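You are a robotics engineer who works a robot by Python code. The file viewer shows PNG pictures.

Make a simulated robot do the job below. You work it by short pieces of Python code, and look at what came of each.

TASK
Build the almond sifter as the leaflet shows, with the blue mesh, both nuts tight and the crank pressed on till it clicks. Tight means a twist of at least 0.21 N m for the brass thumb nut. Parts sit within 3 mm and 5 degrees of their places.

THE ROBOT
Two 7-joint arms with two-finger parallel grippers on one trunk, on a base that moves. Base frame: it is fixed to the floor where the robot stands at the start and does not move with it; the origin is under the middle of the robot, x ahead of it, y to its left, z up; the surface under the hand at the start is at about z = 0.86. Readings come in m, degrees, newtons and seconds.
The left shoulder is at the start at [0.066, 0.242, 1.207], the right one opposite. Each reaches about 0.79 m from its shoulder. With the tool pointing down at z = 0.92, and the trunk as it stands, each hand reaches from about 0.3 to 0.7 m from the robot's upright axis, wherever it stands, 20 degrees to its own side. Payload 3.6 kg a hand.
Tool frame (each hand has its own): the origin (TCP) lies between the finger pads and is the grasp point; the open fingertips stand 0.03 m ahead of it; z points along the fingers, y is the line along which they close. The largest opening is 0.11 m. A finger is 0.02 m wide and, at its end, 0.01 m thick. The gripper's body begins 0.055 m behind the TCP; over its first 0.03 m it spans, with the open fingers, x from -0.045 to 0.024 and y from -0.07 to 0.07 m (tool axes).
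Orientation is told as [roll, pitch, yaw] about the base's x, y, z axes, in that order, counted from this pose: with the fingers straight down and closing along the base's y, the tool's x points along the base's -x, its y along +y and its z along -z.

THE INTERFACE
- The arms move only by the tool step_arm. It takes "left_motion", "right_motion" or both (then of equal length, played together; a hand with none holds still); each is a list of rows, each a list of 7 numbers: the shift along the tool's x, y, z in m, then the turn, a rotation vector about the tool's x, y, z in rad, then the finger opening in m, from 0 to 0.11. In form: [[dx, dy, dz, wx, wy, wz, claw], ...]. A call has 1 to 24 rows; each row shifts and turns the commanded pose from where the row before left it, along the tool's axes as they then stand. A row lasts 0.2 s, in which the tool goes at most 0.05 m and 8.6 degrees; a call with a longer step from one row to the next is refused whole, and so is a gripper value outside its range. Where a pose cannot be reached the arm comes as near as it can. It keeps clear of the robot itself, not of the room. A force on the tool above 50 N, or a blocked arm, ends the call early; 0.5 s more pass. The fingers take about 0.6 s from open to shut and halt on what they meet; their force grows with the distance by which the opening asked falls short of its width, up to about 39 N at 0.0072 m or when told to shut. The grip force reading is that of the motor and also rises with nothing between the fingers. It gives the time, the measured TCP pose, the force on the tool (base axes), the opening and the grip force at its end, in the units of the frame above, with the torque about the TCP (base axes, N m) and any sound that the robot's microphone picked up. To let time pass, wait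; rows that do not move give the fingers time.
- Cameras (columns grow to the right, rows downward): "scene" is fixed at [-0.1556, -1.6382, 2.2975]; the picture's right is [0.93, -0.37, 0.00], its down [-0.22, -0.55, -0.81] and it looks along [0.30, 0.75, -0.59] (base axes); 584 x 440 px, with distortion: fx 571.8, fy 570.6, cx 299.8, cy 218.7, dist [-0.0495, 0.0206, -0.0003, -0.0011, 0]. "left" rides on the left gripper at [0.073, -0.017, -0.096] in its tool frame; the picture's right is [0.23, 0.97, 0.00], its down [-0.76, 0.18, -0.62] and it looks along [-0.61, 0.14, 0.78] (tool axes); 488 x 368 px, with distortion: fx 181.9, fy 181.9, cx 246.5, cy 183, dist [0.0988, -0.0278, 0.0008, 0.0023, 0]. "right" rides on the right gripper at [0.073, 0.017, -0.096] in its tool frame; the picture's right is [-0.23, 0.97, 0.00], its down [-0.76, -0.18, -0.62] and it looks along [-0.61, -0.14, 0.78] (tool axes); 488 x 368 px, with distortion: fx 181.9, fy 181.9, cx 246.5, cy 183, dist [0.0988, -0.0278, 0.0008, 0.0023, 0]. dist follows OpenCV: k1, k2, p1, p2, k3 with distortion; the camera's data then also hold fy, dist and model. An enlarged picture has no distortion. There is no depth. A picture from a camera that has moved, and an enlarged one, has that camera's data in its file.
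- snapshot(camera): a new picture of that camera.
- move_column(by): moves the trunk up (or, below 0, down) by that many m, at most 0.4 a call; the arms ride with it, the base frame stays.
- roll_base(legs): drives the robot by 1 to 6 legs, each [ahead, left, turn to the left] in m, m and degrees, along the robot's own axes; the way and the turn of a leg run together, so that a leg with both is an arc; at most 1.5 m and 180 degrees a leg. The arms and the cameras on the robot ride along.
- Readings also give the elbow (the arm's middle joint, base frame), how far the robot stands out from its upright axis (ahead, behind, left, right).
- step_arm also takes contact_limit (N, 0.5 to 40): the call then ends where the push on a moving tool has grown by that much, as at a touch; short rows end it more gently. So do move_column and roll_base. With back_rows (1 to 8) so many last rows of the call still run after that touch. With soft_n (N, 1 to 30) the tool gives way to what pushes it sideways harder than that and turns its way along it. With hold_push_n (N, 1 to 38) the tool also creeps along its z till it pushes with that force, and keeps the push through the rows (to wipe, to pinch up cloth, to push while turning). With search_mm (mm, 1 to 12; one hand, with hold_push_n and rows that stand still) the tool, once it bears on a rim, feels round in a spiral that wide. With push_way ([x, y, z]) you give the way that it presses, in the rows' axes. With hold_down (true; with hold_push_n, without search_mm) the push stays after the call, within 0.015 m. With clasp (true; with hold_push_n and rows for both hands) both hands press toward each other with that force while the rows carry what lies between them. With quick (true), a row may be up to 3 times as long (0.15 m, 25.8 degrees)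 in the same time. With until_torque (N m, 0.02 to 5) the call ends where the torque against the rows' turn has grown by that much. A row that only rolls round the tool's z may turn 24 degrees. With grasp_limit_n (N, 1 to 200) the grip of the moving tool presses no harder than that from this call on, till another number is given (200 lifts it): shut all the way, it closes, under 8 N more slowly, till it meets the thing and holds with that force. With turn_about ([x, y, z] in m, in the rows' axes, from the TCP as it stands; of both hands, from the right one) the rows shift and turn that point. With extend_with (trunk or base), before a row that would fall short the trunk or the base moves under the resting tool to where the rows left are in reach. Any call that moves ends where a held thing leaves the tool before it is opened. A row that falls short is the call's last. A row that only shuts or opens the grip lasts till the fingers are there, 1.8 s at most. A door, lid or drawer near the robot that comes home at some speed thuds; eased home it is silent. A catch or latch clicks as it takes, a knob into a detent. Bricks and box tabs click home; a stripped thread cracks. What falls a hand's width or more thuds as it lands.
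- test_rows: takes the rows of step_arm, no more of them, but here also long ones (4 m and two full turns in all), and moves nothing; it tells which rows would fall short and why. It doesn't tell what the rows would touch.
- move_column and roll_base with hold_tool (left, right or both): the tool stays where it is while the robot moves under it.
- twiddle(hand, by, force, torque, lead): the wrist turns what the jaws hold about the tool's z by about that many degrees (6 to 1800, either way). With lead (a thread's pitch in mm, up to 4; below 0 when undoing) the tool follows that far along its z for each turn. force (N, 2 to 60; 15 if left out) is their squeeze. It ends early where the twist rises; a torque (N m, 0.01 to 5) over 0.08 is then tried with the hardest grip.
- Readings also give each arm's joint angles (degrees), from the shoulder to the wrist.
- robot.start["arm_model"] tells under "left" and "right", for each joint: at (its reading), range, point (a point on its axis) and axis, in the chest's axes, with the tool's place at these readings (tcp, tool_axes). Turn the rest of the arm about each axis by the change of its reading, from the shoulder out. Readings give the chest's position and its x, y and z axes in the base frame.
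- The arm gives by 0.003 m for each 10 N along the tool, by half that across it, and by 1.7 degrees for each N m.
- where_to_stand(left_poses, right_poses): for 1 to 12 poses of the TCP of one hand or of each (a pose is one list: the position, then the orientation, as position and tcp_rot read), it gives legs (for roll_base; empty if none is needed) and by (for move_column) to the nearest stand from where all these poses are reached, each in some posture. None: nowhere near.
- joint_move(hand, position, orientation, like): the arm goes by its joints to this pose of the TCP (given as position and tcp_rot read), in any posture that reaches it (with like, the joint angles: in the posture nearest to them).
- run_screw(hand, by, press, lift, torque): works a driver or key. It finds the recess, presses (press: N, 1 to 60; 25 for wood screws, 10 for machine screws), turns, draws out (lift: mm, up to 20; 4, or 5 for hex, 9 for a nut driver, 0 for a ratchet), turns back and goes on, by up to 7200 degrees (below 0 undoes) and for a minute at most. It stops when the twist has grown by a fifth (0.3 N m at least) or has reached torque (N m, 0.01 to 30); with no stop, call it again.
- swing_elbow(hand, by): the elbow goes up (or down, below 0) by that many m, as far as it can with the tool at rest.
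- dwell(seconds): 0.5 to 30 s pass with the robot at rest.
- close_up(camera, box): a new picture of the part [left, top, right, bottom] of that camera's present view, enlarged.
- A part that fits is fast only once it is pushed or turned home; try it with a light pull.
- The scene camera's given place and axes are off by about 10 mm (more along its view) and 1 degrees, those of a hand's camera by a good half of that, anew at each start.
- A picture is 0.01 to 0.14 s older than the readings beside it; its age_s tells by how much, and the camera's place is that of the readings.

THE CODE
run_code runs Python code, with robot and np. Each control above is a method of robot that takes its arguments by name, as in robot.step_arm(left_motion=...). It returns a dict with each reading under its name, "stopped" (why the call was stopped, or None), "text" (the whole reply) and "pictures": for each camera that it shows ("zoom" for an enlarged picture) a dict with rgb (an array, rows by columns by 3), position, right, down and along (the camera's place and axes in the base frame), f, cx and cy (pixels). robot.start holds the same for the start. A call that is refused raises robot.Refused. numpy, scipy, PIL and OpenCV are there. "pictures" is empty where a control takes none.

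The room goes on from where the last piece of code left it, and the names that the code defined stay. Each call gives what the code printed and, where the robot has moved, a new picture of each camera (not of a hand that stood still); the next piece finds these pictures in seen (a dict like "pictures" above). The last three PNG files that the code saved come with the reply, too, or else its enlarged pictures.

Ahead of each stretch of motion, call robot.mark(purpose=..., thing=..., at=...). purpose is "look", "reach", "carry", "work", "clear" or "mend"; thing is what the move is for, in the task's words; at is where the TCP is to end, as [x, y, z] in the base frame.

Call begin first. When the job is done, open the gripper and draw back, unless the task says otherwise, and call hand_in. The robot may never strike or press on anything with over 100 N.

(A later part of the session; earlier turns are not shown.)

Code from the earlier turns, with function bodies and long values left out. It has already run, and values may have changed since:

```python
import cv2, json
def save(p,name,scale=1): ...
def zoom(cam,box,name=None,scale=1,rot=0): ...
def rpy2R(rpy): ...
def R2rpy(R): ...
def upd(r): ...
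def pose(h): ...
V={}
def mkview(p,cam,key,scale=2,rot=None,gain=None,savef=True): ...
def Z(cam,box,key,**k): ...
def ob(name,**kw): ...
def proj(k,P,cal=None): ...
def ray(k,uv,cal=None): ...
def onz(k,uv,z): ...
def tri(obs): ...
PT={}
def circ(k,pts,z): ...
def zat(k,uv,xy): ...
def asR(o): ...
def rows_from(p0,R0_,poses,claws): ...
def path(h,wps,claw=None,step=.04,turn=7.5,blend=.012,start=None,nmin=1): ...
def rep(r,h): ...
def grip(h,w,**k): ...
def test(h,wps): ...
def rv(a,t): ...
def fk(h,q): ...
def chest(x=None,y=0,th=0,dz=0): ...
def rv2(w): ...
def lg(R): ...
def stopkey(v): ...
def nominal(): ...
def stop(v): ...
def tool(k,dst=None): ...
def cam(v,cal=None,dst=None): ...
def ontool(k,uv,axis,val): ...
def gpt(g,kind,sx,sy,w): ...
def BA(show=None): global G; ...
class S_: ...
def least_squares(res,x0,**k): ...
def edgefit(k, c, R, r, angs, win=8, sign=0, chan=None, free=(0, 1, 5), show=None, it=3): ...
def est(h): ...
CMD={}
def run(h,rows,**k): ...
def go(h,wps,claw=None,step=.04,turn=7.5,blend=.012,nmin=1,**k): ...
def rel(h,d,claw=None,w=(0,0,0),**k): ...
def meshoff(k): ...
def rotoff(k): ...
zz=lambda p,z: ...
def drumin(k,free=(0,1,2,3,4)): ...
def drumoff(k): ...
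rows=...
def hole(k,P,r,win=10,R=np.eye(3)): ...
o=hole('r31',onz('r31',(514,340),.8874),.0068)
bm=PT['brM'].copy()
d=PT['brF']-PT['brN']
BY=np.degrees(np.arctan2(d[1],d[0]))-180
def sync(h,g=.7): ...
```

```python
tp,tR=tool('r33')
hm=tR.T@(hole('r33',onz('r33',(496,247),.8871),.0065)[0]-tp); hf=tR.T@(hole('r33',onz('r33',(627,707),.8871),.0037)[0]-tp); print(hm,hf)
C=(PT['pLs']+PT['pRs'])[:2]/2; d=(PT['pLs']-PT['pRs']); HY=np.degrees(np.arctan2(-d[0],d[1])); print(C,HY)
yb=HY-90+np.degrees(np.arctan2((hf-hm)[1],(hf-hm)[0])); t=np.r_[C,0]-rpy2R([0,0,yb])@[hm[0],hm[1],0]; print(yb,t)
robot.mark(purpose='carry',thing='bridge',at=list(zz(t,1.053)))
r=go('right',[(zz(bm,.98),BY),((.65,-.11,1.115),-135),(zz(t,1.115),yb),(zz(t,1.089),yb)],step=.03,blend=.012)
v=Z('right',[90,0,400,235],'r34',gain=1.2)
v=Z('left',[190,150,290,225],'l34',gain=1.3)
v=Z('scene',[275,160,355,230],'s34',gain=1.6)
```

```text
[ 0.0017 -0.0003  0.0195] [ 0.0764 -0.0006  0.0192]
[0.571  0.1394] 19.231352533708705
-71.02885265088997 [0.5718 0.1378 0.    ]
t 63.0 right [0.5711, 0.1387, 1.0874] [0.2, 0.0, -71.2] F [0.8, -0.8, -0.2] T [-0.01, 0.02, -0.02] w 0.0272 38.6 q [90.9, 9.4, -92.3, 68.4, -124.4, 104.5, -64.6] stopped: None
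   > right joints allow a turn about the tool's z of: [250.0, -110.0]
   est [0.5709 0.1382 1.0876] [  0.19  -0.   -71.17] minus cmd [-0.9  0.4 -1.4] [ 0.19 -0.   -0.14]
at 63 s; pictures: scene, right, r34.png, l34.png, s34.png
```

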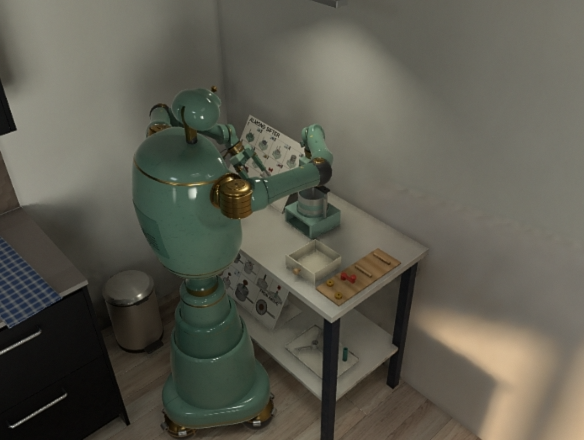

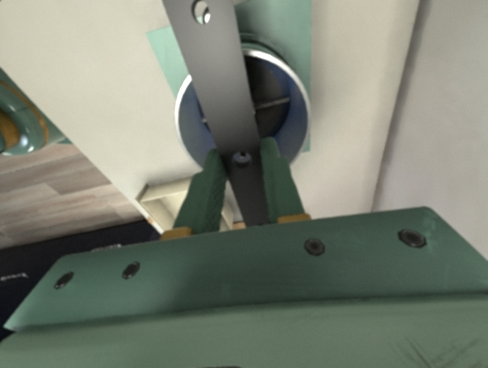

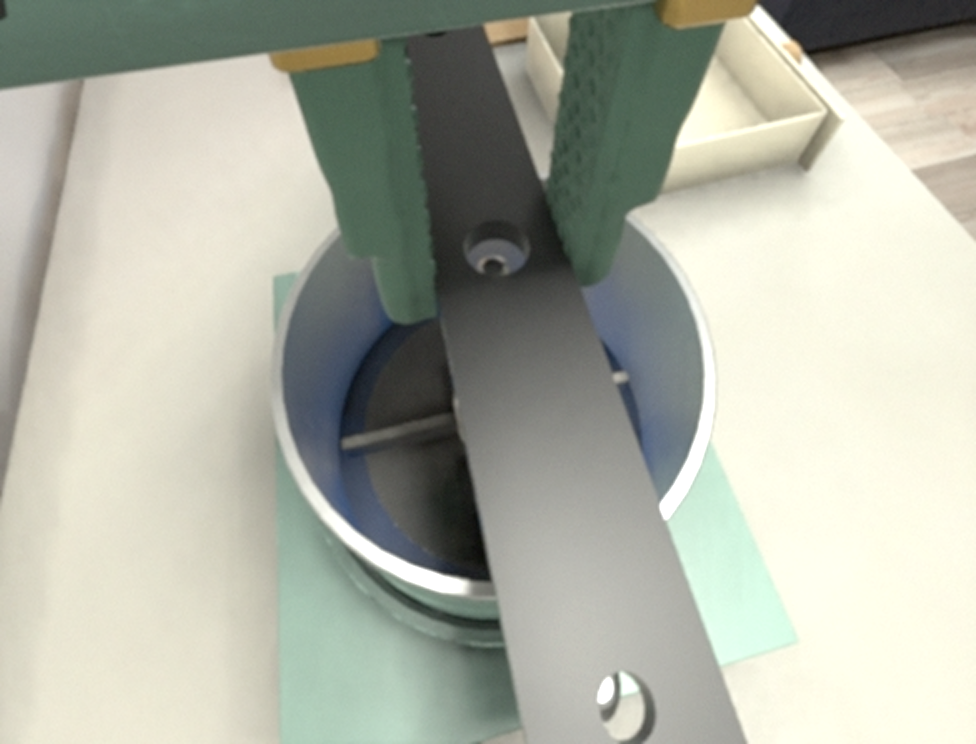

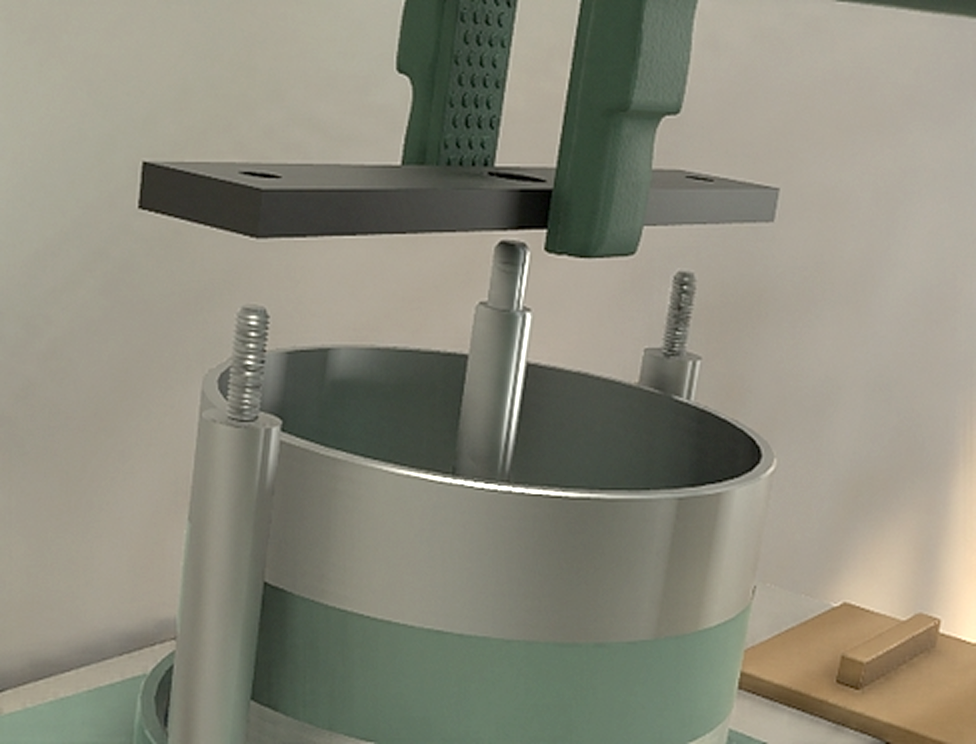

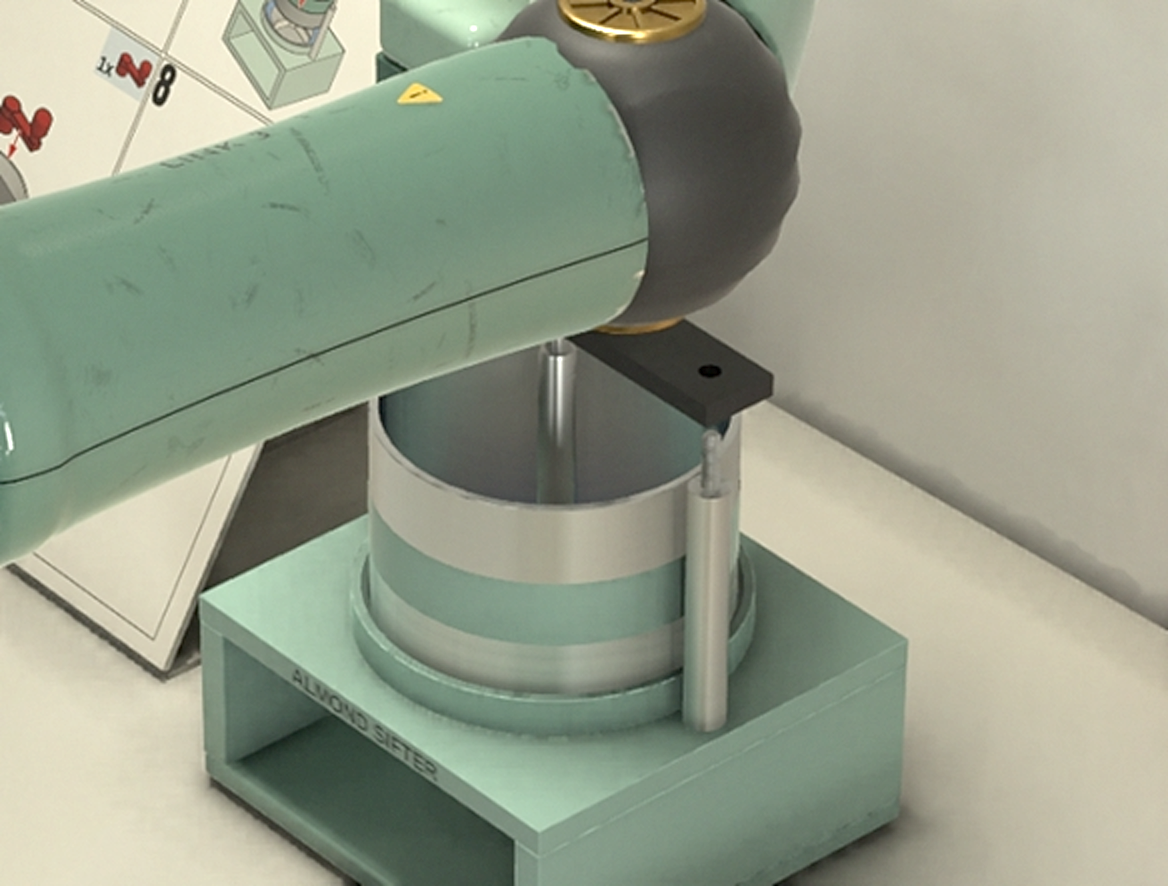

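```python
ob('pLt',r34=(604,690),l34=(253,308));ob('hBR',r34=(273,277));ob('hFL',r34=(798,641));ob('pRt',l34=(685,273))
ob('hL34',r34=(627,707),l34=(260,174.5));ob('hM34',r34=(496,248),l34=(516,177));ob('hR34',s34=(709.5,371),l34=(699,178.5));ob('rt34',r34=(493,267),l34=(511,242),s31=(558.5,249))
BA(show=['pLt','pRt','hL34','hM34','hR34','rt34'])
print((PT['pLt']-PT['hL34'])*1000,(PT['rt34']-PT['hM34'])*1000,(PT['pRt']-PT['hR34'])*1000)
tp,tR=tool('r34');print(tp,tp+tR@hm,tp+tR@hf)
```

```text
scene [-2.7 -2.9 -3.9] [-0.09 -0.69 -0.13] sd [2.3 2.5 1.8] [0.06 0.06 0.04]
left [1.1 2.1 4.5] [0.84 0.12 0.55] sd [0.1 0.5 0.6] [0.05 0.05 0.05]
right [-2.2 -0.4  7.9] [ 0.3  -0.39 -0.46] sd [0.1 0.5 0.6] [0.07 0.06 0.05]
G [ 0.0093  0.0007  0.0296  0.023   0.0251  0.0458 -0.064 ] cost 224.51078948061087 349
tool res [0.3, 1.9, 0.2, 0.4, 2.4, 2.3, 1.1, 0.7, 2.1, 1.6, 1.8, 1.8, 0.5, 1.0, 0.6, 1.8, 1.3, 0.5, 1.2, 1.3, 0.2, 2.1, 1.2, 0.8, 0.4, 0.6, 0.7, 0.9, 2.3, 0.2, 0.7, 1.3, 0.5, 2.4, 1.8]
r3 [ 0.2 -0.   0.2] [0.14 0.   0.02]
r22 [-0.1 -0.1 -0.1] [ 0.   -0.01  0.  ]
r25 [ 0.  -0.1 -0. ] [-0.04  0.01 -0.02]
r26 [-0.4  0.   0.2] [ 0.09  0.   -0.05]
r32 [-0.6  0.5  0.1] [0.03 0.03 0.02]
r34 [ 1.  -0.1 -0.5] [-0.01 -0.02 -0.04]
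pRt [0.5954 0.0697 1.0451] [0.2 0.2 0.7] {'s2': 3.2, 'r2': 1.0, 'l2': 0.3, 'l5': 0.7, 'l6': 1.6, 'l22': 0.2, 'l31': 0.4, 's31': 1.2, 'l34': 0.4}
pLt [0.5466 0.2092 1.0451] [0.2 0.2 0.7] {'l2': 2.1, 'r5': 1.2, 'l5': 1.4, 'l11': 2.4, 'l22': 1.4, 's22': 1.0, 'l26': 1.1, 's31': 0.6, 'r34': 1.7, 'l34': 0.8}
hL34 [0.5469 0.2103 1.0682] [0.3 0.3 0.7] {'r34': 0.3, 'l34': 0.4}
hM34 [0.571  0.1403 1.0678] [0.4 0.4 0.8] {'r34': 0.8, 'l34': 0.7}
hR34 [0.5948 0.0708 1.0677] [0.4 0.5 0.8] {'s34': 0.4, 'l34': 0.3}
rt34 [0.5719 0.138  1.0546] [0.3 0.4 0.7] {'r34': 2.0, 'l34': 1.9, 's31': 1.1}
[ -0.3179  -1.1602 -23.1553] [  0.8712  -2.2633 -13.2557] [  0.5681  -1.0925 -22.6439]
[0.5718 0.1382 1.087 ] [0.5711 0.1397 1.0676] [0.5467 0.2103 1.0678]
at 63 s; pictures: none, as the robot has not moved
```

```python
r=rel('right',[.0003,-.0012,-.0115],w=(-.1,0,.25),step=.003,contact_limit=4)
v=Z('right',[90,0,400,235],'r35',gain=1.2)
v=Z('left',[190,150,290,225],'l35',gain=1.3)
v=Z('scene',[275,160,355,230],'s35',gain=1.6)
```

```text
t 64.3 right [0.5726, 0.1372, 1.0742] [0.2, 0.0, -71.2] F [0.5, 0.3, -0.6] T [0.04, -0.03, 0.04] w 0.0272 39.2 q [89.7, 9.3, -92.6, 67.9, -124.7, 103.4, -64.3] stopped: None
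   > right joints allow a turn about the tool's z of: [250.0, -110.0]
   est [0.5724 0.1367 1.0744] [  0.17  -0.07 -71.15] minus cmd [ 0.5 -0.1 -2.8] [ 0.15  0.03 -0.33]
at 64 s; pictures: scene, right, r35.png, l35.png, s35.png
```

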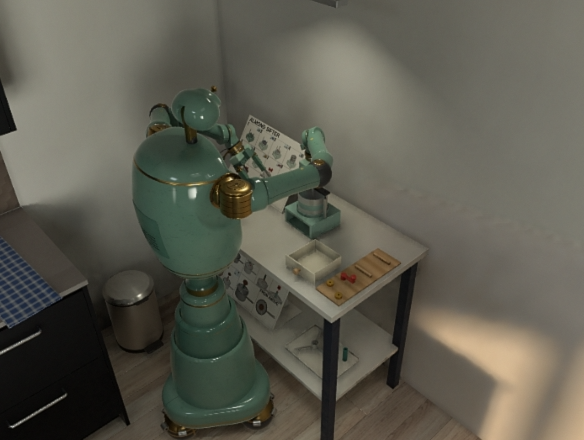

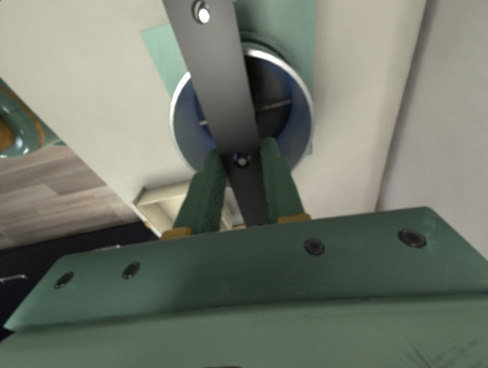

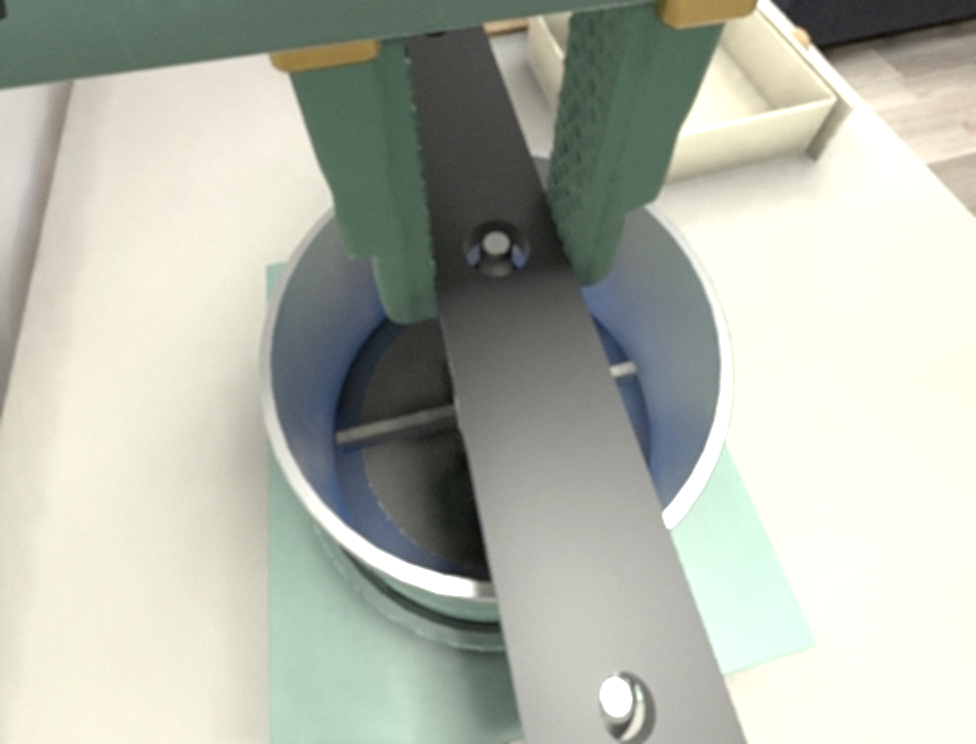

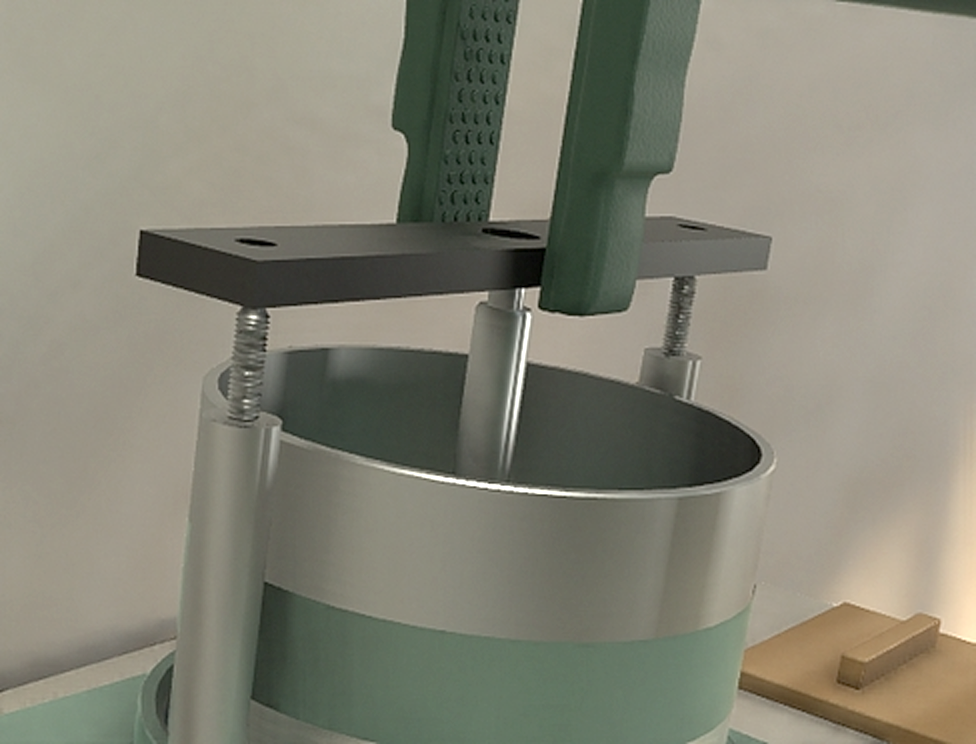

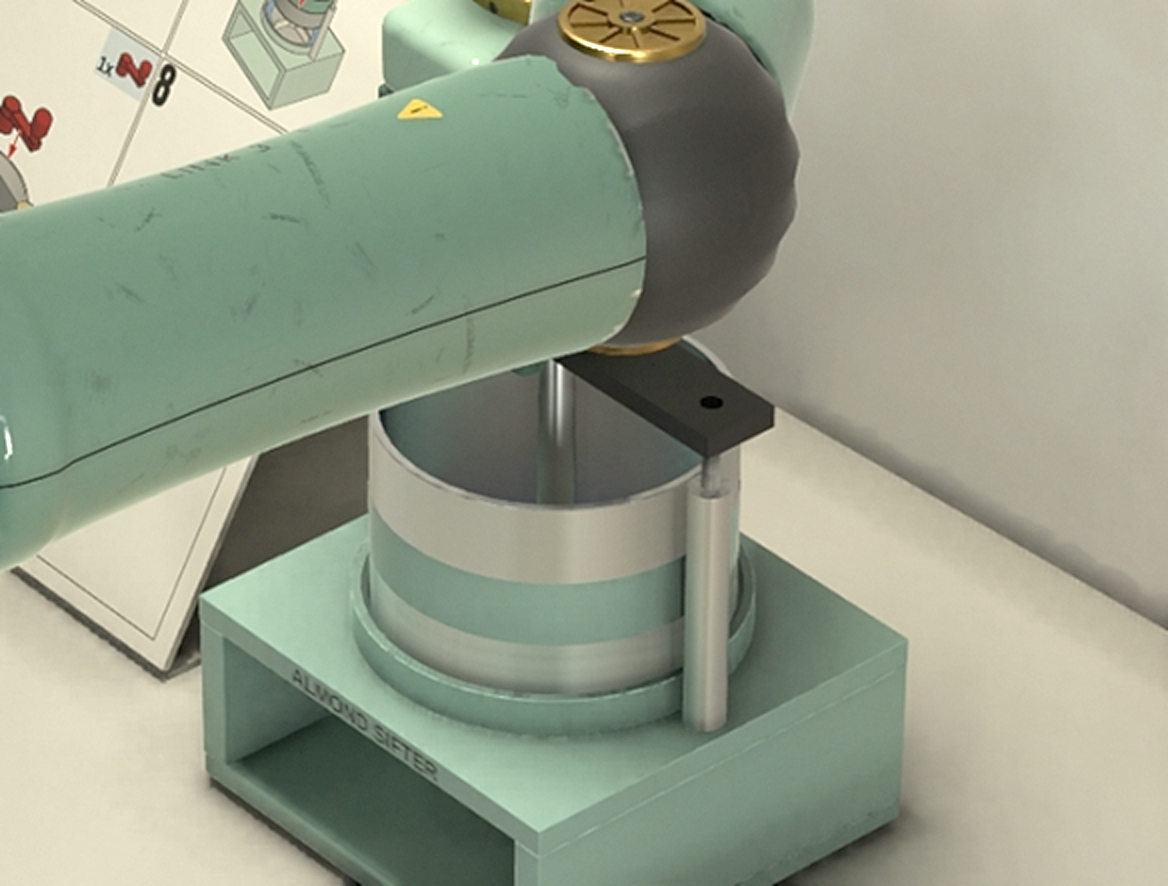

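```python
tp,tR=tool('r35')
a=onz('r35',(617,697),1.0451)-onz('r35',(627,707),tp[2]-.0193); b=onz('r35',(496.5,244),1.0546)-onz('r35',(496,248),tp[2]-.0193); c=PT['pRt']-tri(dict(s35=(711.5,402),l35=(692,227))); print(a*1000,b*1000,c*1000)
d=(a+b+c)/3; p,R=CMD['right']
r=go('right',[(p+[d[0],d[1],-.001],R),(p+[d[0],d[1],-.026],R)],step=.002,blend=0,contact_limit=6)
v=Z('right',[90,0,400,235],'r36',gain=1.2)
v=Z('left',[190,150,290,225],'l36',gain=1.3)
v=Z('scene',[275,160,355,230],'s36',gain=1.6)
```

```text
[-0.3874 -0.6835 -9.9517] [ 0.0048 -1.2695 -0.4517] [ -0.6534  -1.414  -11.2063]
t 68.0 right [0.5729, 0.1368, 1.051] [0.2, 0.0, -71.1] F [-1.2, -0.9, 0.9] T [-0.06, 0.0, 0.07] w 0.0272 38.8 q [87.4, 9.0, -93.2, 66.8, -125.2, 100.9, -63.9] stopped: stopped in row 15 (right hand): the force on the tool changed by as much as was asked; the commanded pose now lies on the row's line, as far along as the tool got
   > right joints allow a turn about the tool's z of: [250.0, -110.0]
   > stopped in row 15 (right hand): the force on the tool changed by as much as was asked; the commanded pose now lies on the row's line, as far along as the tool got
   est [0.5731 0.1366 1.0514] [  0.23  -0.01 -71.08] minus cmd [1.4 1.  1. ] [ 0.18  0.08 -0.18]
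at 68 s; pictures: scene, right, r36.png, l36.png, s36.png
```

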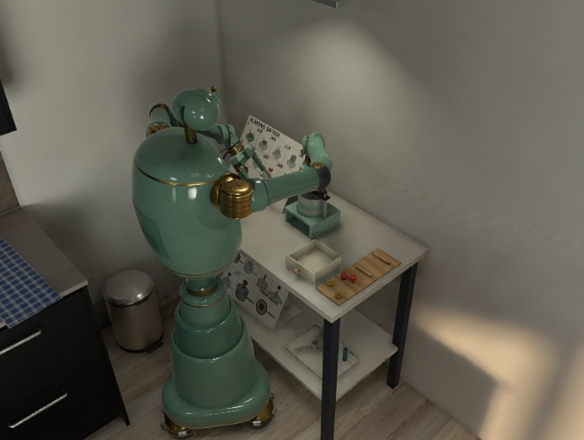

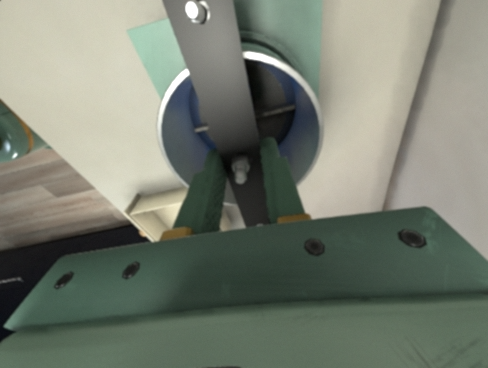

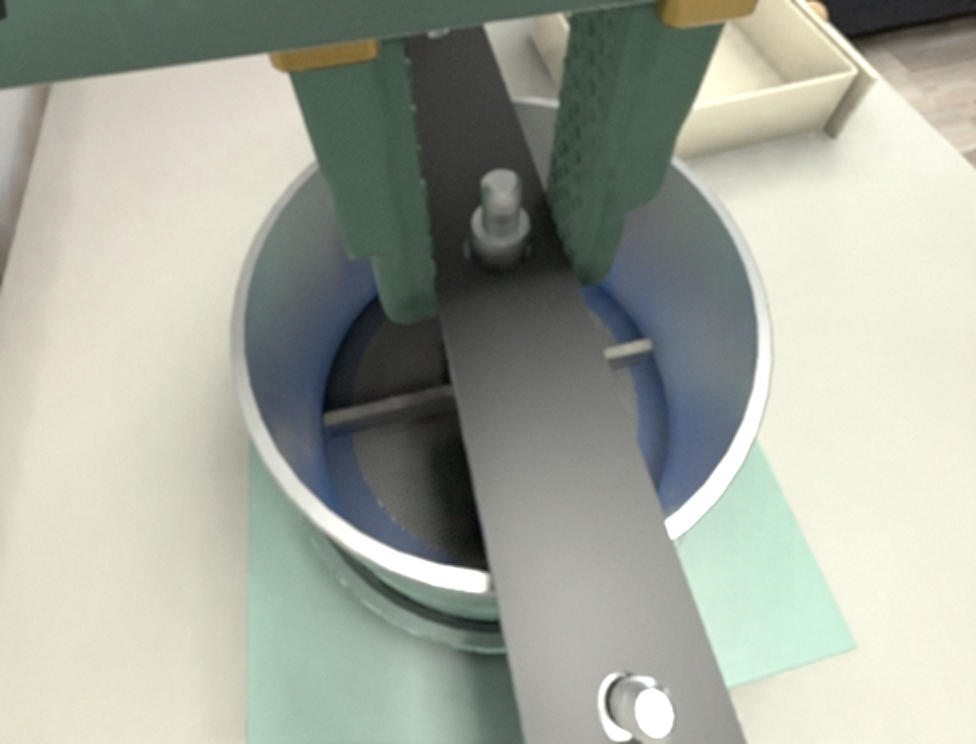

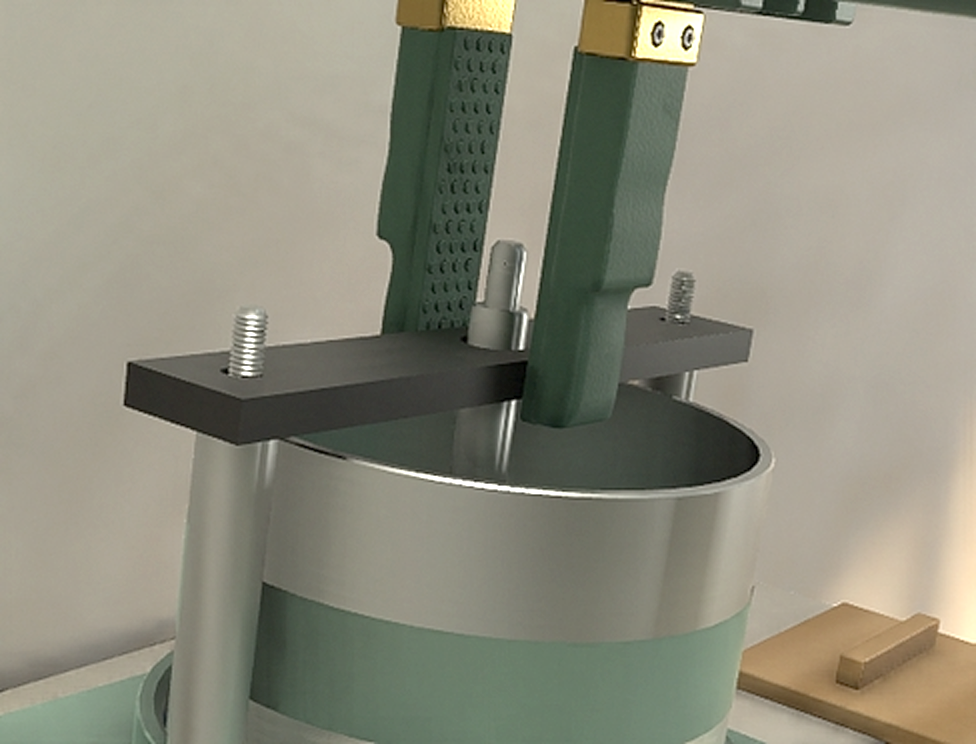

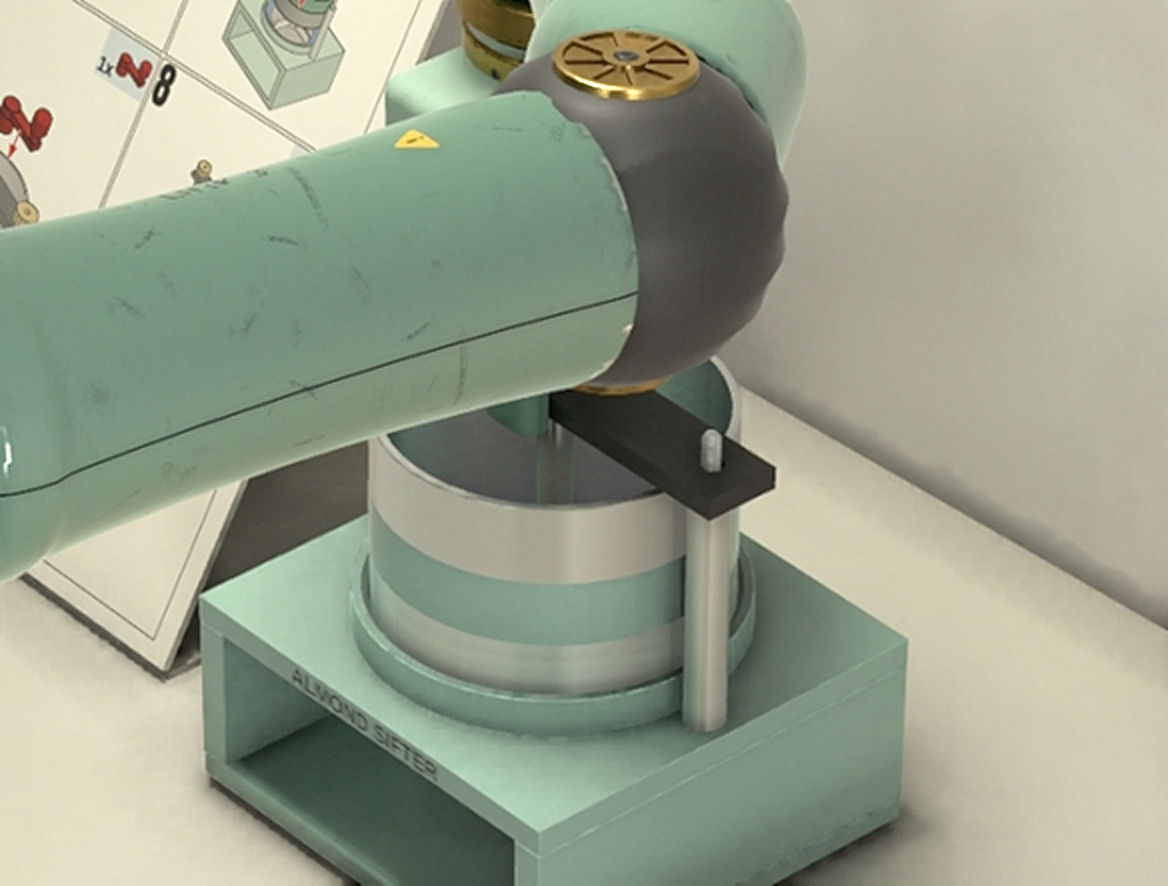

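```python
robot.mark(purpose='clear',thing='bridge',at=[.572,.137,1.12])
r=grip('right',.048)
CMD['right']=(CMD['right'][0],rpy2R([.1,-.05,-70.95]))
na=PT['nutA'].copy(); print(na,PT['nutB'],PT['bdNL'],PT['hub'])
robot.mark(purpose='reach',thing='brass thumb nut',at=list(zz(na,.90)))
r=go('right',[((.572,.137,1.13),-70),((.52,-.10,1.10),-45),(zz(na,1.0),-30),(zz(na,.95),-30)],step=.035,blend=.015)
v=Z('right',[130,20,370,200],'r37',gain=1.1)
v=Z('left',[190,150,290,225],'l37',gain=1.3)
v=Z('scene',[275,160,355,230],'s37',gain=1.6)
```

```text
t 68.7 right [0.5726, 0.1369, 1.0508] [0.2, 0.0, -71.1] F [0.3, 0.0, -0.2] T [0.01, 0.0, 0.01] w 0.0483 0.0 q [87.4, 9.0, -93.2, 66.9, -125.2, 100.9, -63.8] stopped: None
   > left_mean force: [0.16, -0.23, -0.08]
   > right_mean force: [-0.15, -0.23, 0.32]
   > right joints allow a turn about the tool's z of: [250.0, -110.0]
   est [0.5728 0.1367 1.0512] [  0.22  -0.01 -71.07] minus cmd [-0.3  0.1 -0.2] [-0.01 -0.    0.01]
[ 0.4868 -0.2421  0.8818] [ 0.4884 -0.3128  0.8817] [ 0.4322 -0.2364  0.866 ] [ 0.5461 -0.2294  0.8895]
t 72.6 right [0.4896, -0.244, 0.9497] [-0.1, 0.2, -30.2] F [-0.5, 0.7, 0.2] T [0.0, 0.01, -0.03] w 0.0483 0.1 q [79.2, 76.2, -108.0, 118.2, -130.6, 75.6, -106.0] stopped: None
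   > right joints allow a turn about the tool's z of: [280.0, -70.0]
   est [ 0.4894 -0.2444  0.9497] [ -0.11   0.19 -30.16] minus cmd [ 2.6 -2.4 -0.3] [-0.11  0.19 -0.16]
at 73 s; pictures: scene, right, r37.png, l37.png, s37.png
```

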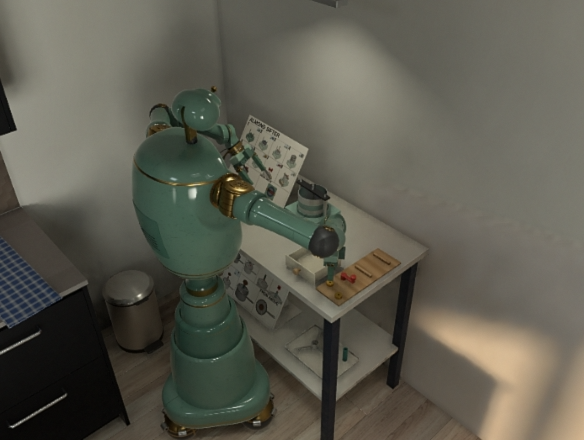

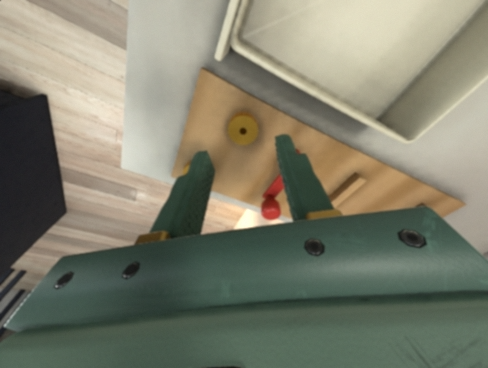

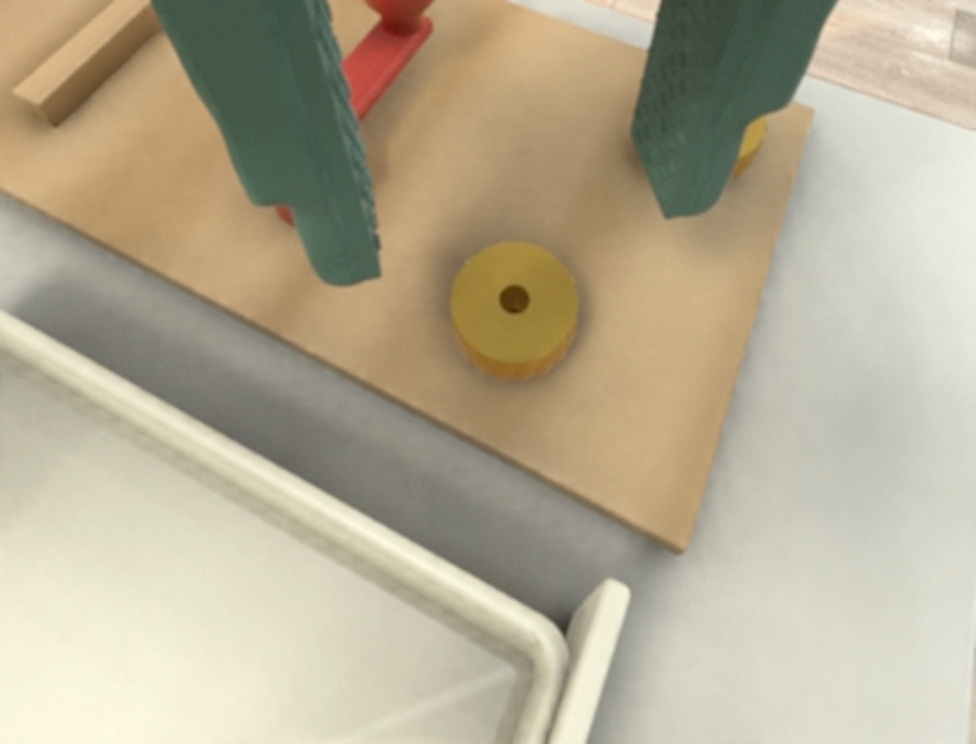

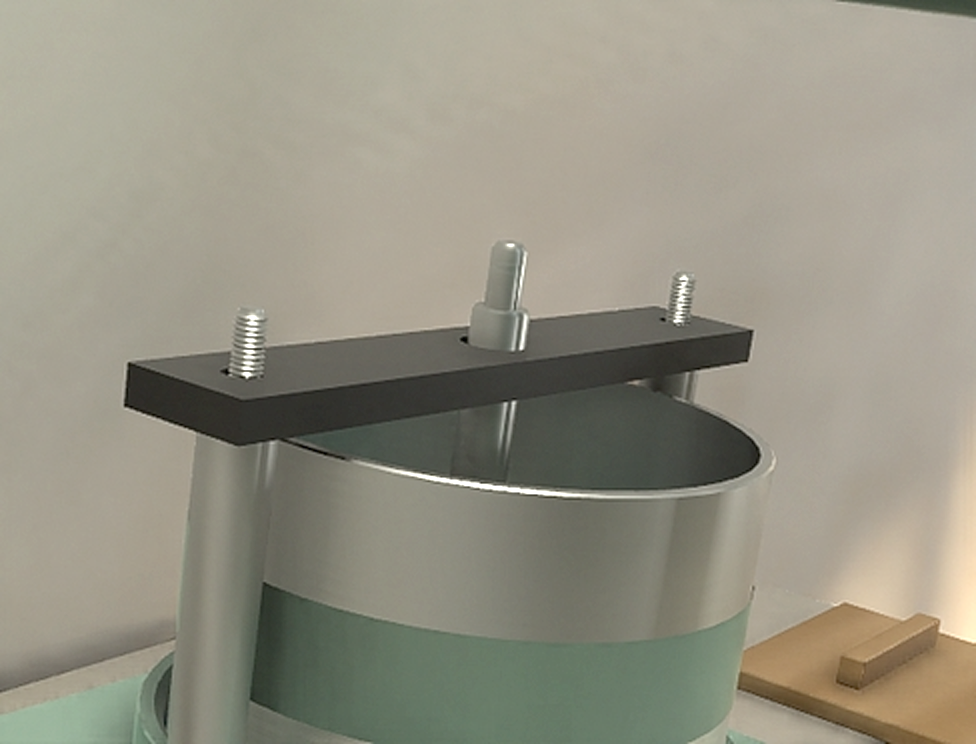

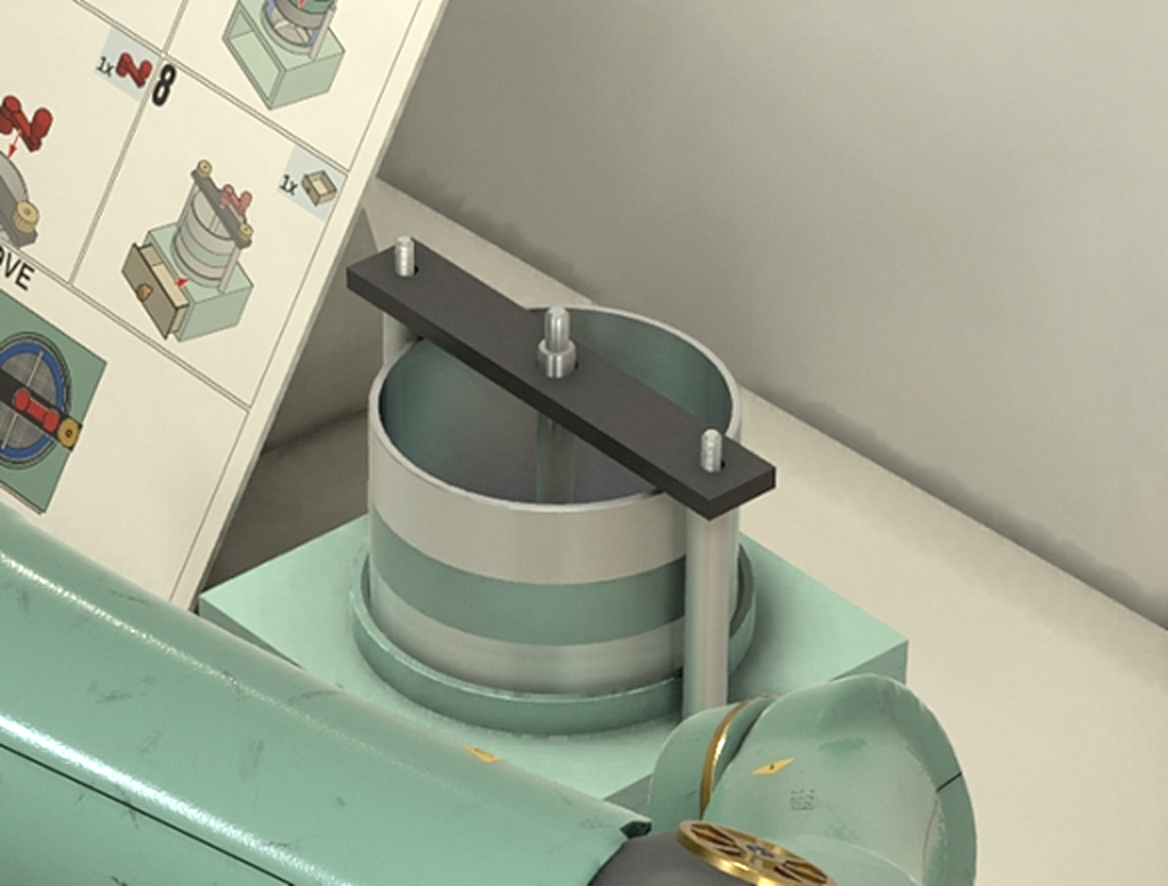

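```python
ob('nutA',r37=(514.5,298.5)); BA(show=['nutA','nutB','hub'])
def nutin(k,zt_,show=None):
    tp,tR=tool(k); im=V[k]['img'].astype(float); u=proj(k,tp+tR@[0,0,zt_]); 
    g=cv2.GaussianBlur(im[...,0]+im[...,1],(0,0),6); yy,xx=np.mgrid[:g.shape[0],:g.shape[1]]; pr=np.linalg.norm(proj(k,tp+tR@[0,.006,zt_])-u)
    g[(xx-u[0])**2+(yy-u[1])**2>pr**2]=1e9; j,i=np.unravel_index(g.argmin(),g.shape)
    o=edgefit(k,tp+tR@ontool(k,(i,j),2,zt_),tR,.0033,range(0,360,10),win=12,sign=1,chan=[1,1,0],free=(0,1,5),it=4,show=show); q=tR.T@(o[0]-tp); print('nut in tool',q*1000,o); return q
na=PT['nutA'].copy(); print(edgefit('r37',na,np.eye(3),.0145,range(-120,70,6),win=10,sign=1,chan=[0,-1,1]))
d=zz(na,.8995)-tool('r37')[0]
r=rel('right',d,claw=.042,step=.012)
v=Z('right',[180,100,300,190],'r38',gain=1.1); q=nutin('r38',tool('r38')[0][2]-na[2],'fit.png')
```

```text
scene [-2.4 -3.1 -4.5] [-0.09 -0.7  -0.14] sd [2.2 2.5 1.8] [0.06 0.06 0.04]
left [1.1 2.2 4.4] [0.85 0.12 0.54] sd [0.1 0.5 0.6] [0.05 0.05 0.05]
right [-2.2 -0.3  7.8] [ 0.31 -0.39 -0.46] sd [0.1 0.5 0.6] [0.07 0.06 0.05]
G [ 0.0093  0.0008  0.0296  0.023   0.0251  0.0458 -0.0641] cost 228.64475737129118 351
tool res [0.3, 1.8, 0.3, 0.5, 2.4, 2.3, 1.1, 0.6, 2.1, 1.6, 1.8, 1.8, 0.4, 1.0, 0.6, 1.8, 1.3, 0.5, 1.2, 1.4, 0.3, 2.1, 1.2, 0.9, 0.5, 0.7, 0.7, 0.9, 2.2, 0.2, 0.7, 1.3, 0.4, 2.3, 1.7]
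r22 [-0.1 -0.1 -0.1] [ 0.   -0.01  0.  ]
r25 [ 0.  -0.1 -0. ] [-0.05  0.01 -0.02]
r26 [-0.5 -0.1  0.2] [ 0.08  0.   -0.05]
r32 [-0.5  0.3  0.1] [0.03 0.03 0.02]
r34 [ 1.  -0.1 -0.5] [-0.01 -0.02 -0.04]
r37 [-0.   0.5 -0.1] [ 0.03  0.   -0.  ]
nutA [ 0.4869 -0.2424  0.8819] [0.3 0.3 0.8] {'s1': 1.1, 'r1': 0.3, 'l1': 0.8, 'r3': 0.8, 's4': 0.4, 'r4': 0.6, 'r37': 1.4}
nutB [ 0.4884 -0.313   0.8818] [0.4 0.4 0.8] {'s1': 0.5, 'r1': 0.7, 'l1': 0.6, 's4': 0.3, 'r4': 0.5}
hub [ 0.5462 -0.2296  0.8895] [0.4 0.4 0.9] {'s1': 1.4, 'r1': 0.7, 'l1': 0.9, 'r4': 2.0}
(array([ 0.4868, -0.2425,  0.8819]), np.float64(0.01359), array([0., 0.]), 0.25)
t 74.2 right [0.4848, -0.2423, 0.9017] [-0.1, 0.3, -30.2] F [0.5, 0.4, 0.5] T [-0.01, 0.0, 0.04] w 0.042 0.0 q [72.6, 72.0, -109.2, 113.2, -132.7, 67.9, -101.0] stopped: None
   > right joints allow a turn about the tool's z of: [280.0, -80.0]
   est [ 0.4847 -0.2427  0.9016] [ -0.06   0.21 -30.19] minus cmd [-0.3 -1.5  1.7] [-0.04  0.16 -0.16]
nut in tool [-2.507  -1.7913 19.6904] (array([ 0.4859, -0.2455,  0.8819]), np.float64(0.00314), array([0., 0.]), 4.29)
at 74 s; pictures: scene, right, r38.png, fit.png
```

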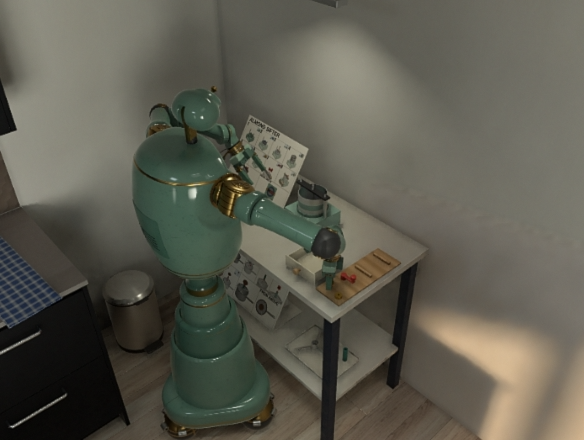

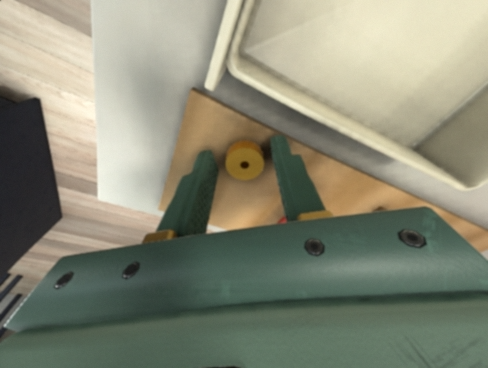

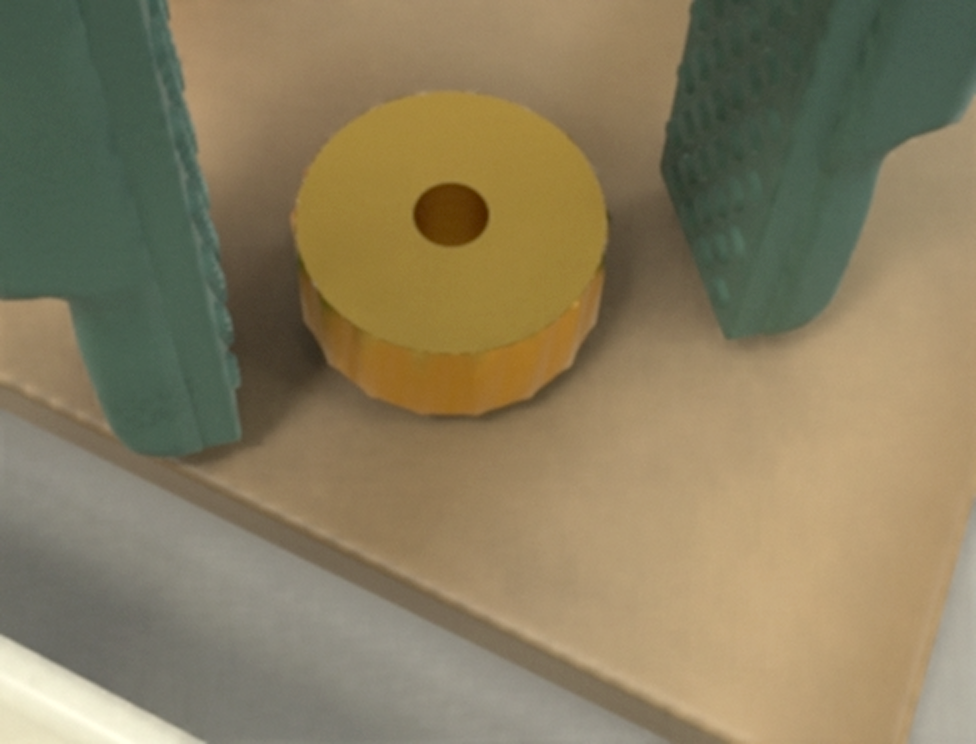

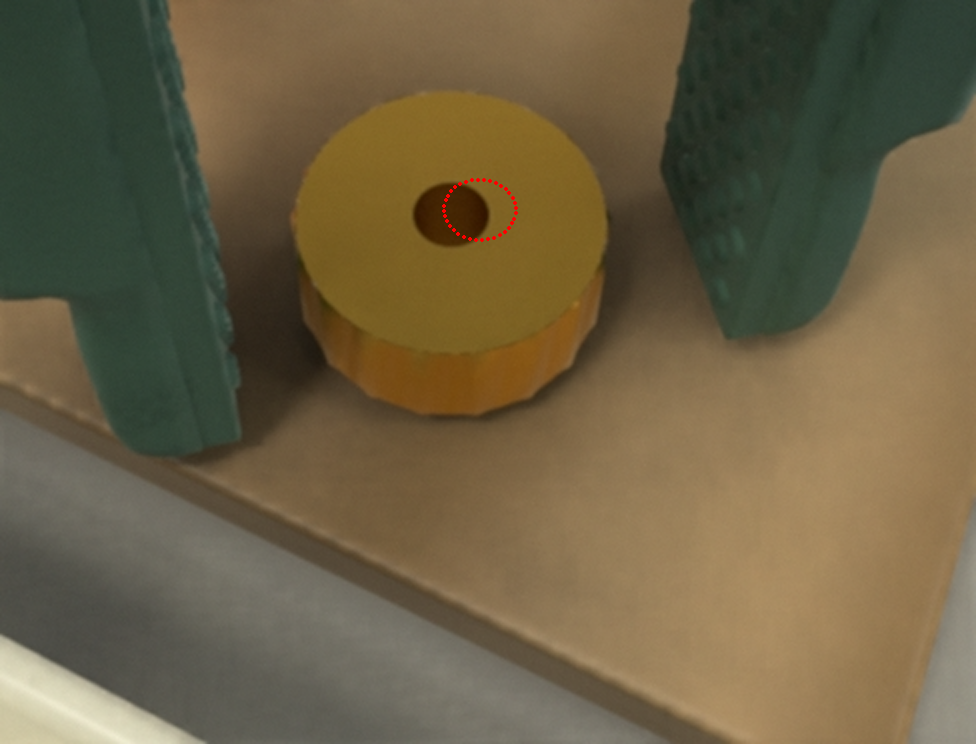

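```python
def nutin(k,show=None,rn=.0136):
    tp,tR=tool(k); im=cv2.GaussianBlur(V[k]['img'].astype(float),(0,0),2)
    m=((im[...,1]>.70*im[...,0])&(im[...,2]<.55*im[...,1])&(im[...,0]>im[...,1])).astype(np.uint8); m=cv2.morphologyEx(m,cv2.MORPH_OPEN,np.ones((7,7)))
    cs,hi=cv2.findContours(m,cv2.RETR_CCOMP,cv2.CHAIN_APPROX_NONE); holes=[c for c,h in zip(cs,hi[0]) if h[3]>=0]
    e=cv2.fitEllipse(max(holes,key=cv2.contourArea)); return np.array(e[0])
u=nutin('r38'); tp,tR=tool('r38'); q=ontool('r38',u,2,tp[2]-na[2]); print(u,q*1000)
o=edgefit('r38',tp+tR@q,tR,.0136,range(100,280,5),win=10,sign=1,chan=[0,-1,1],free=(0,1,5));print(tR.T@(o[0]-tp),o)
d=tR@[q[0],q[1],0]
r=rel('right',[d[0]*.9,d[1]*.9,-.002],nmin=2)
v=Z('right',[180,100,300,190],'r39',gain=1.1,savef=False);u=nutin('r39'); tp,tR=tool('r39'); q=ontool('r39',u,2,tp[2]-na[2]); print(u,q*1000)
if abs(q[0])<.0008:
    r=grip('right',0.)
    v=Z('right',[180,100,300,190],'r40',gain=1.1);u=nutin('r40'); tp,tR=tool('r40'); q=ontool('r40',u,2,tp[2]-na[2]); print(u,q*1000)
```

```text
[450.7276 214.3101] [-2.5685  0.8111 19.6904]
[-0.0026  0.0008  0.0197] (array([ 0.4873, -0.2433,  0.8819]), np.float64(0.01354), array([0., 0.]), 0.27)
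t 74.9 right [0.4867, -0.2431, 0.8991] [-0.1, 0.3, -30.2] F [0.5, -0.2, -0.3] T [0.0, 0.02, -0.01] w 0.042 0.0 q [72.4, 71.6, -109.2, 112.4, -132.4, 67.5, -101.3] stopped: None
   > right joints allow a turn about the tool's z of: [280.0, -80.0]
   est [ 0.4867 -0.2431  0.8992] [ -0.09   0.2  -30.22] minus cmd [-0.6 -1.   0.9] [-0.05  0.11 -0.14]
[464.3072 218.77  ] [-0.4067  0.1396 17.3674]
t 75.4 right [0.4869, -0.243, 0.8995] [-0.1, 0.0, -30.2] F [-0.4, -1.5, 1.5] T [-0.03, 0.02, -0.02] w 0.0269 38.8 q [72.4, 71.6, -109.2, 112.5, -132.8, 67.6, -101.0] stopped: None
   > left_mean force: [-0.03, 0.21, 0.06]
   > right_mean force: [0.48, 0.03, 0.65]
   > right joints allow a turn about the tool's z of: [280.0, -80.0]
   est [ 0.487  -0.2432  0.8994] [ -0.06  -0.08 -30.15] minus cmd [-0.2 -0.9  0.9] [-0.02 -0.2  -0.04]
[466.2773 221.873 ] [-0.1736  0.0191 17.5407]
at 75 s; pictures: scene, right, r40.png
```

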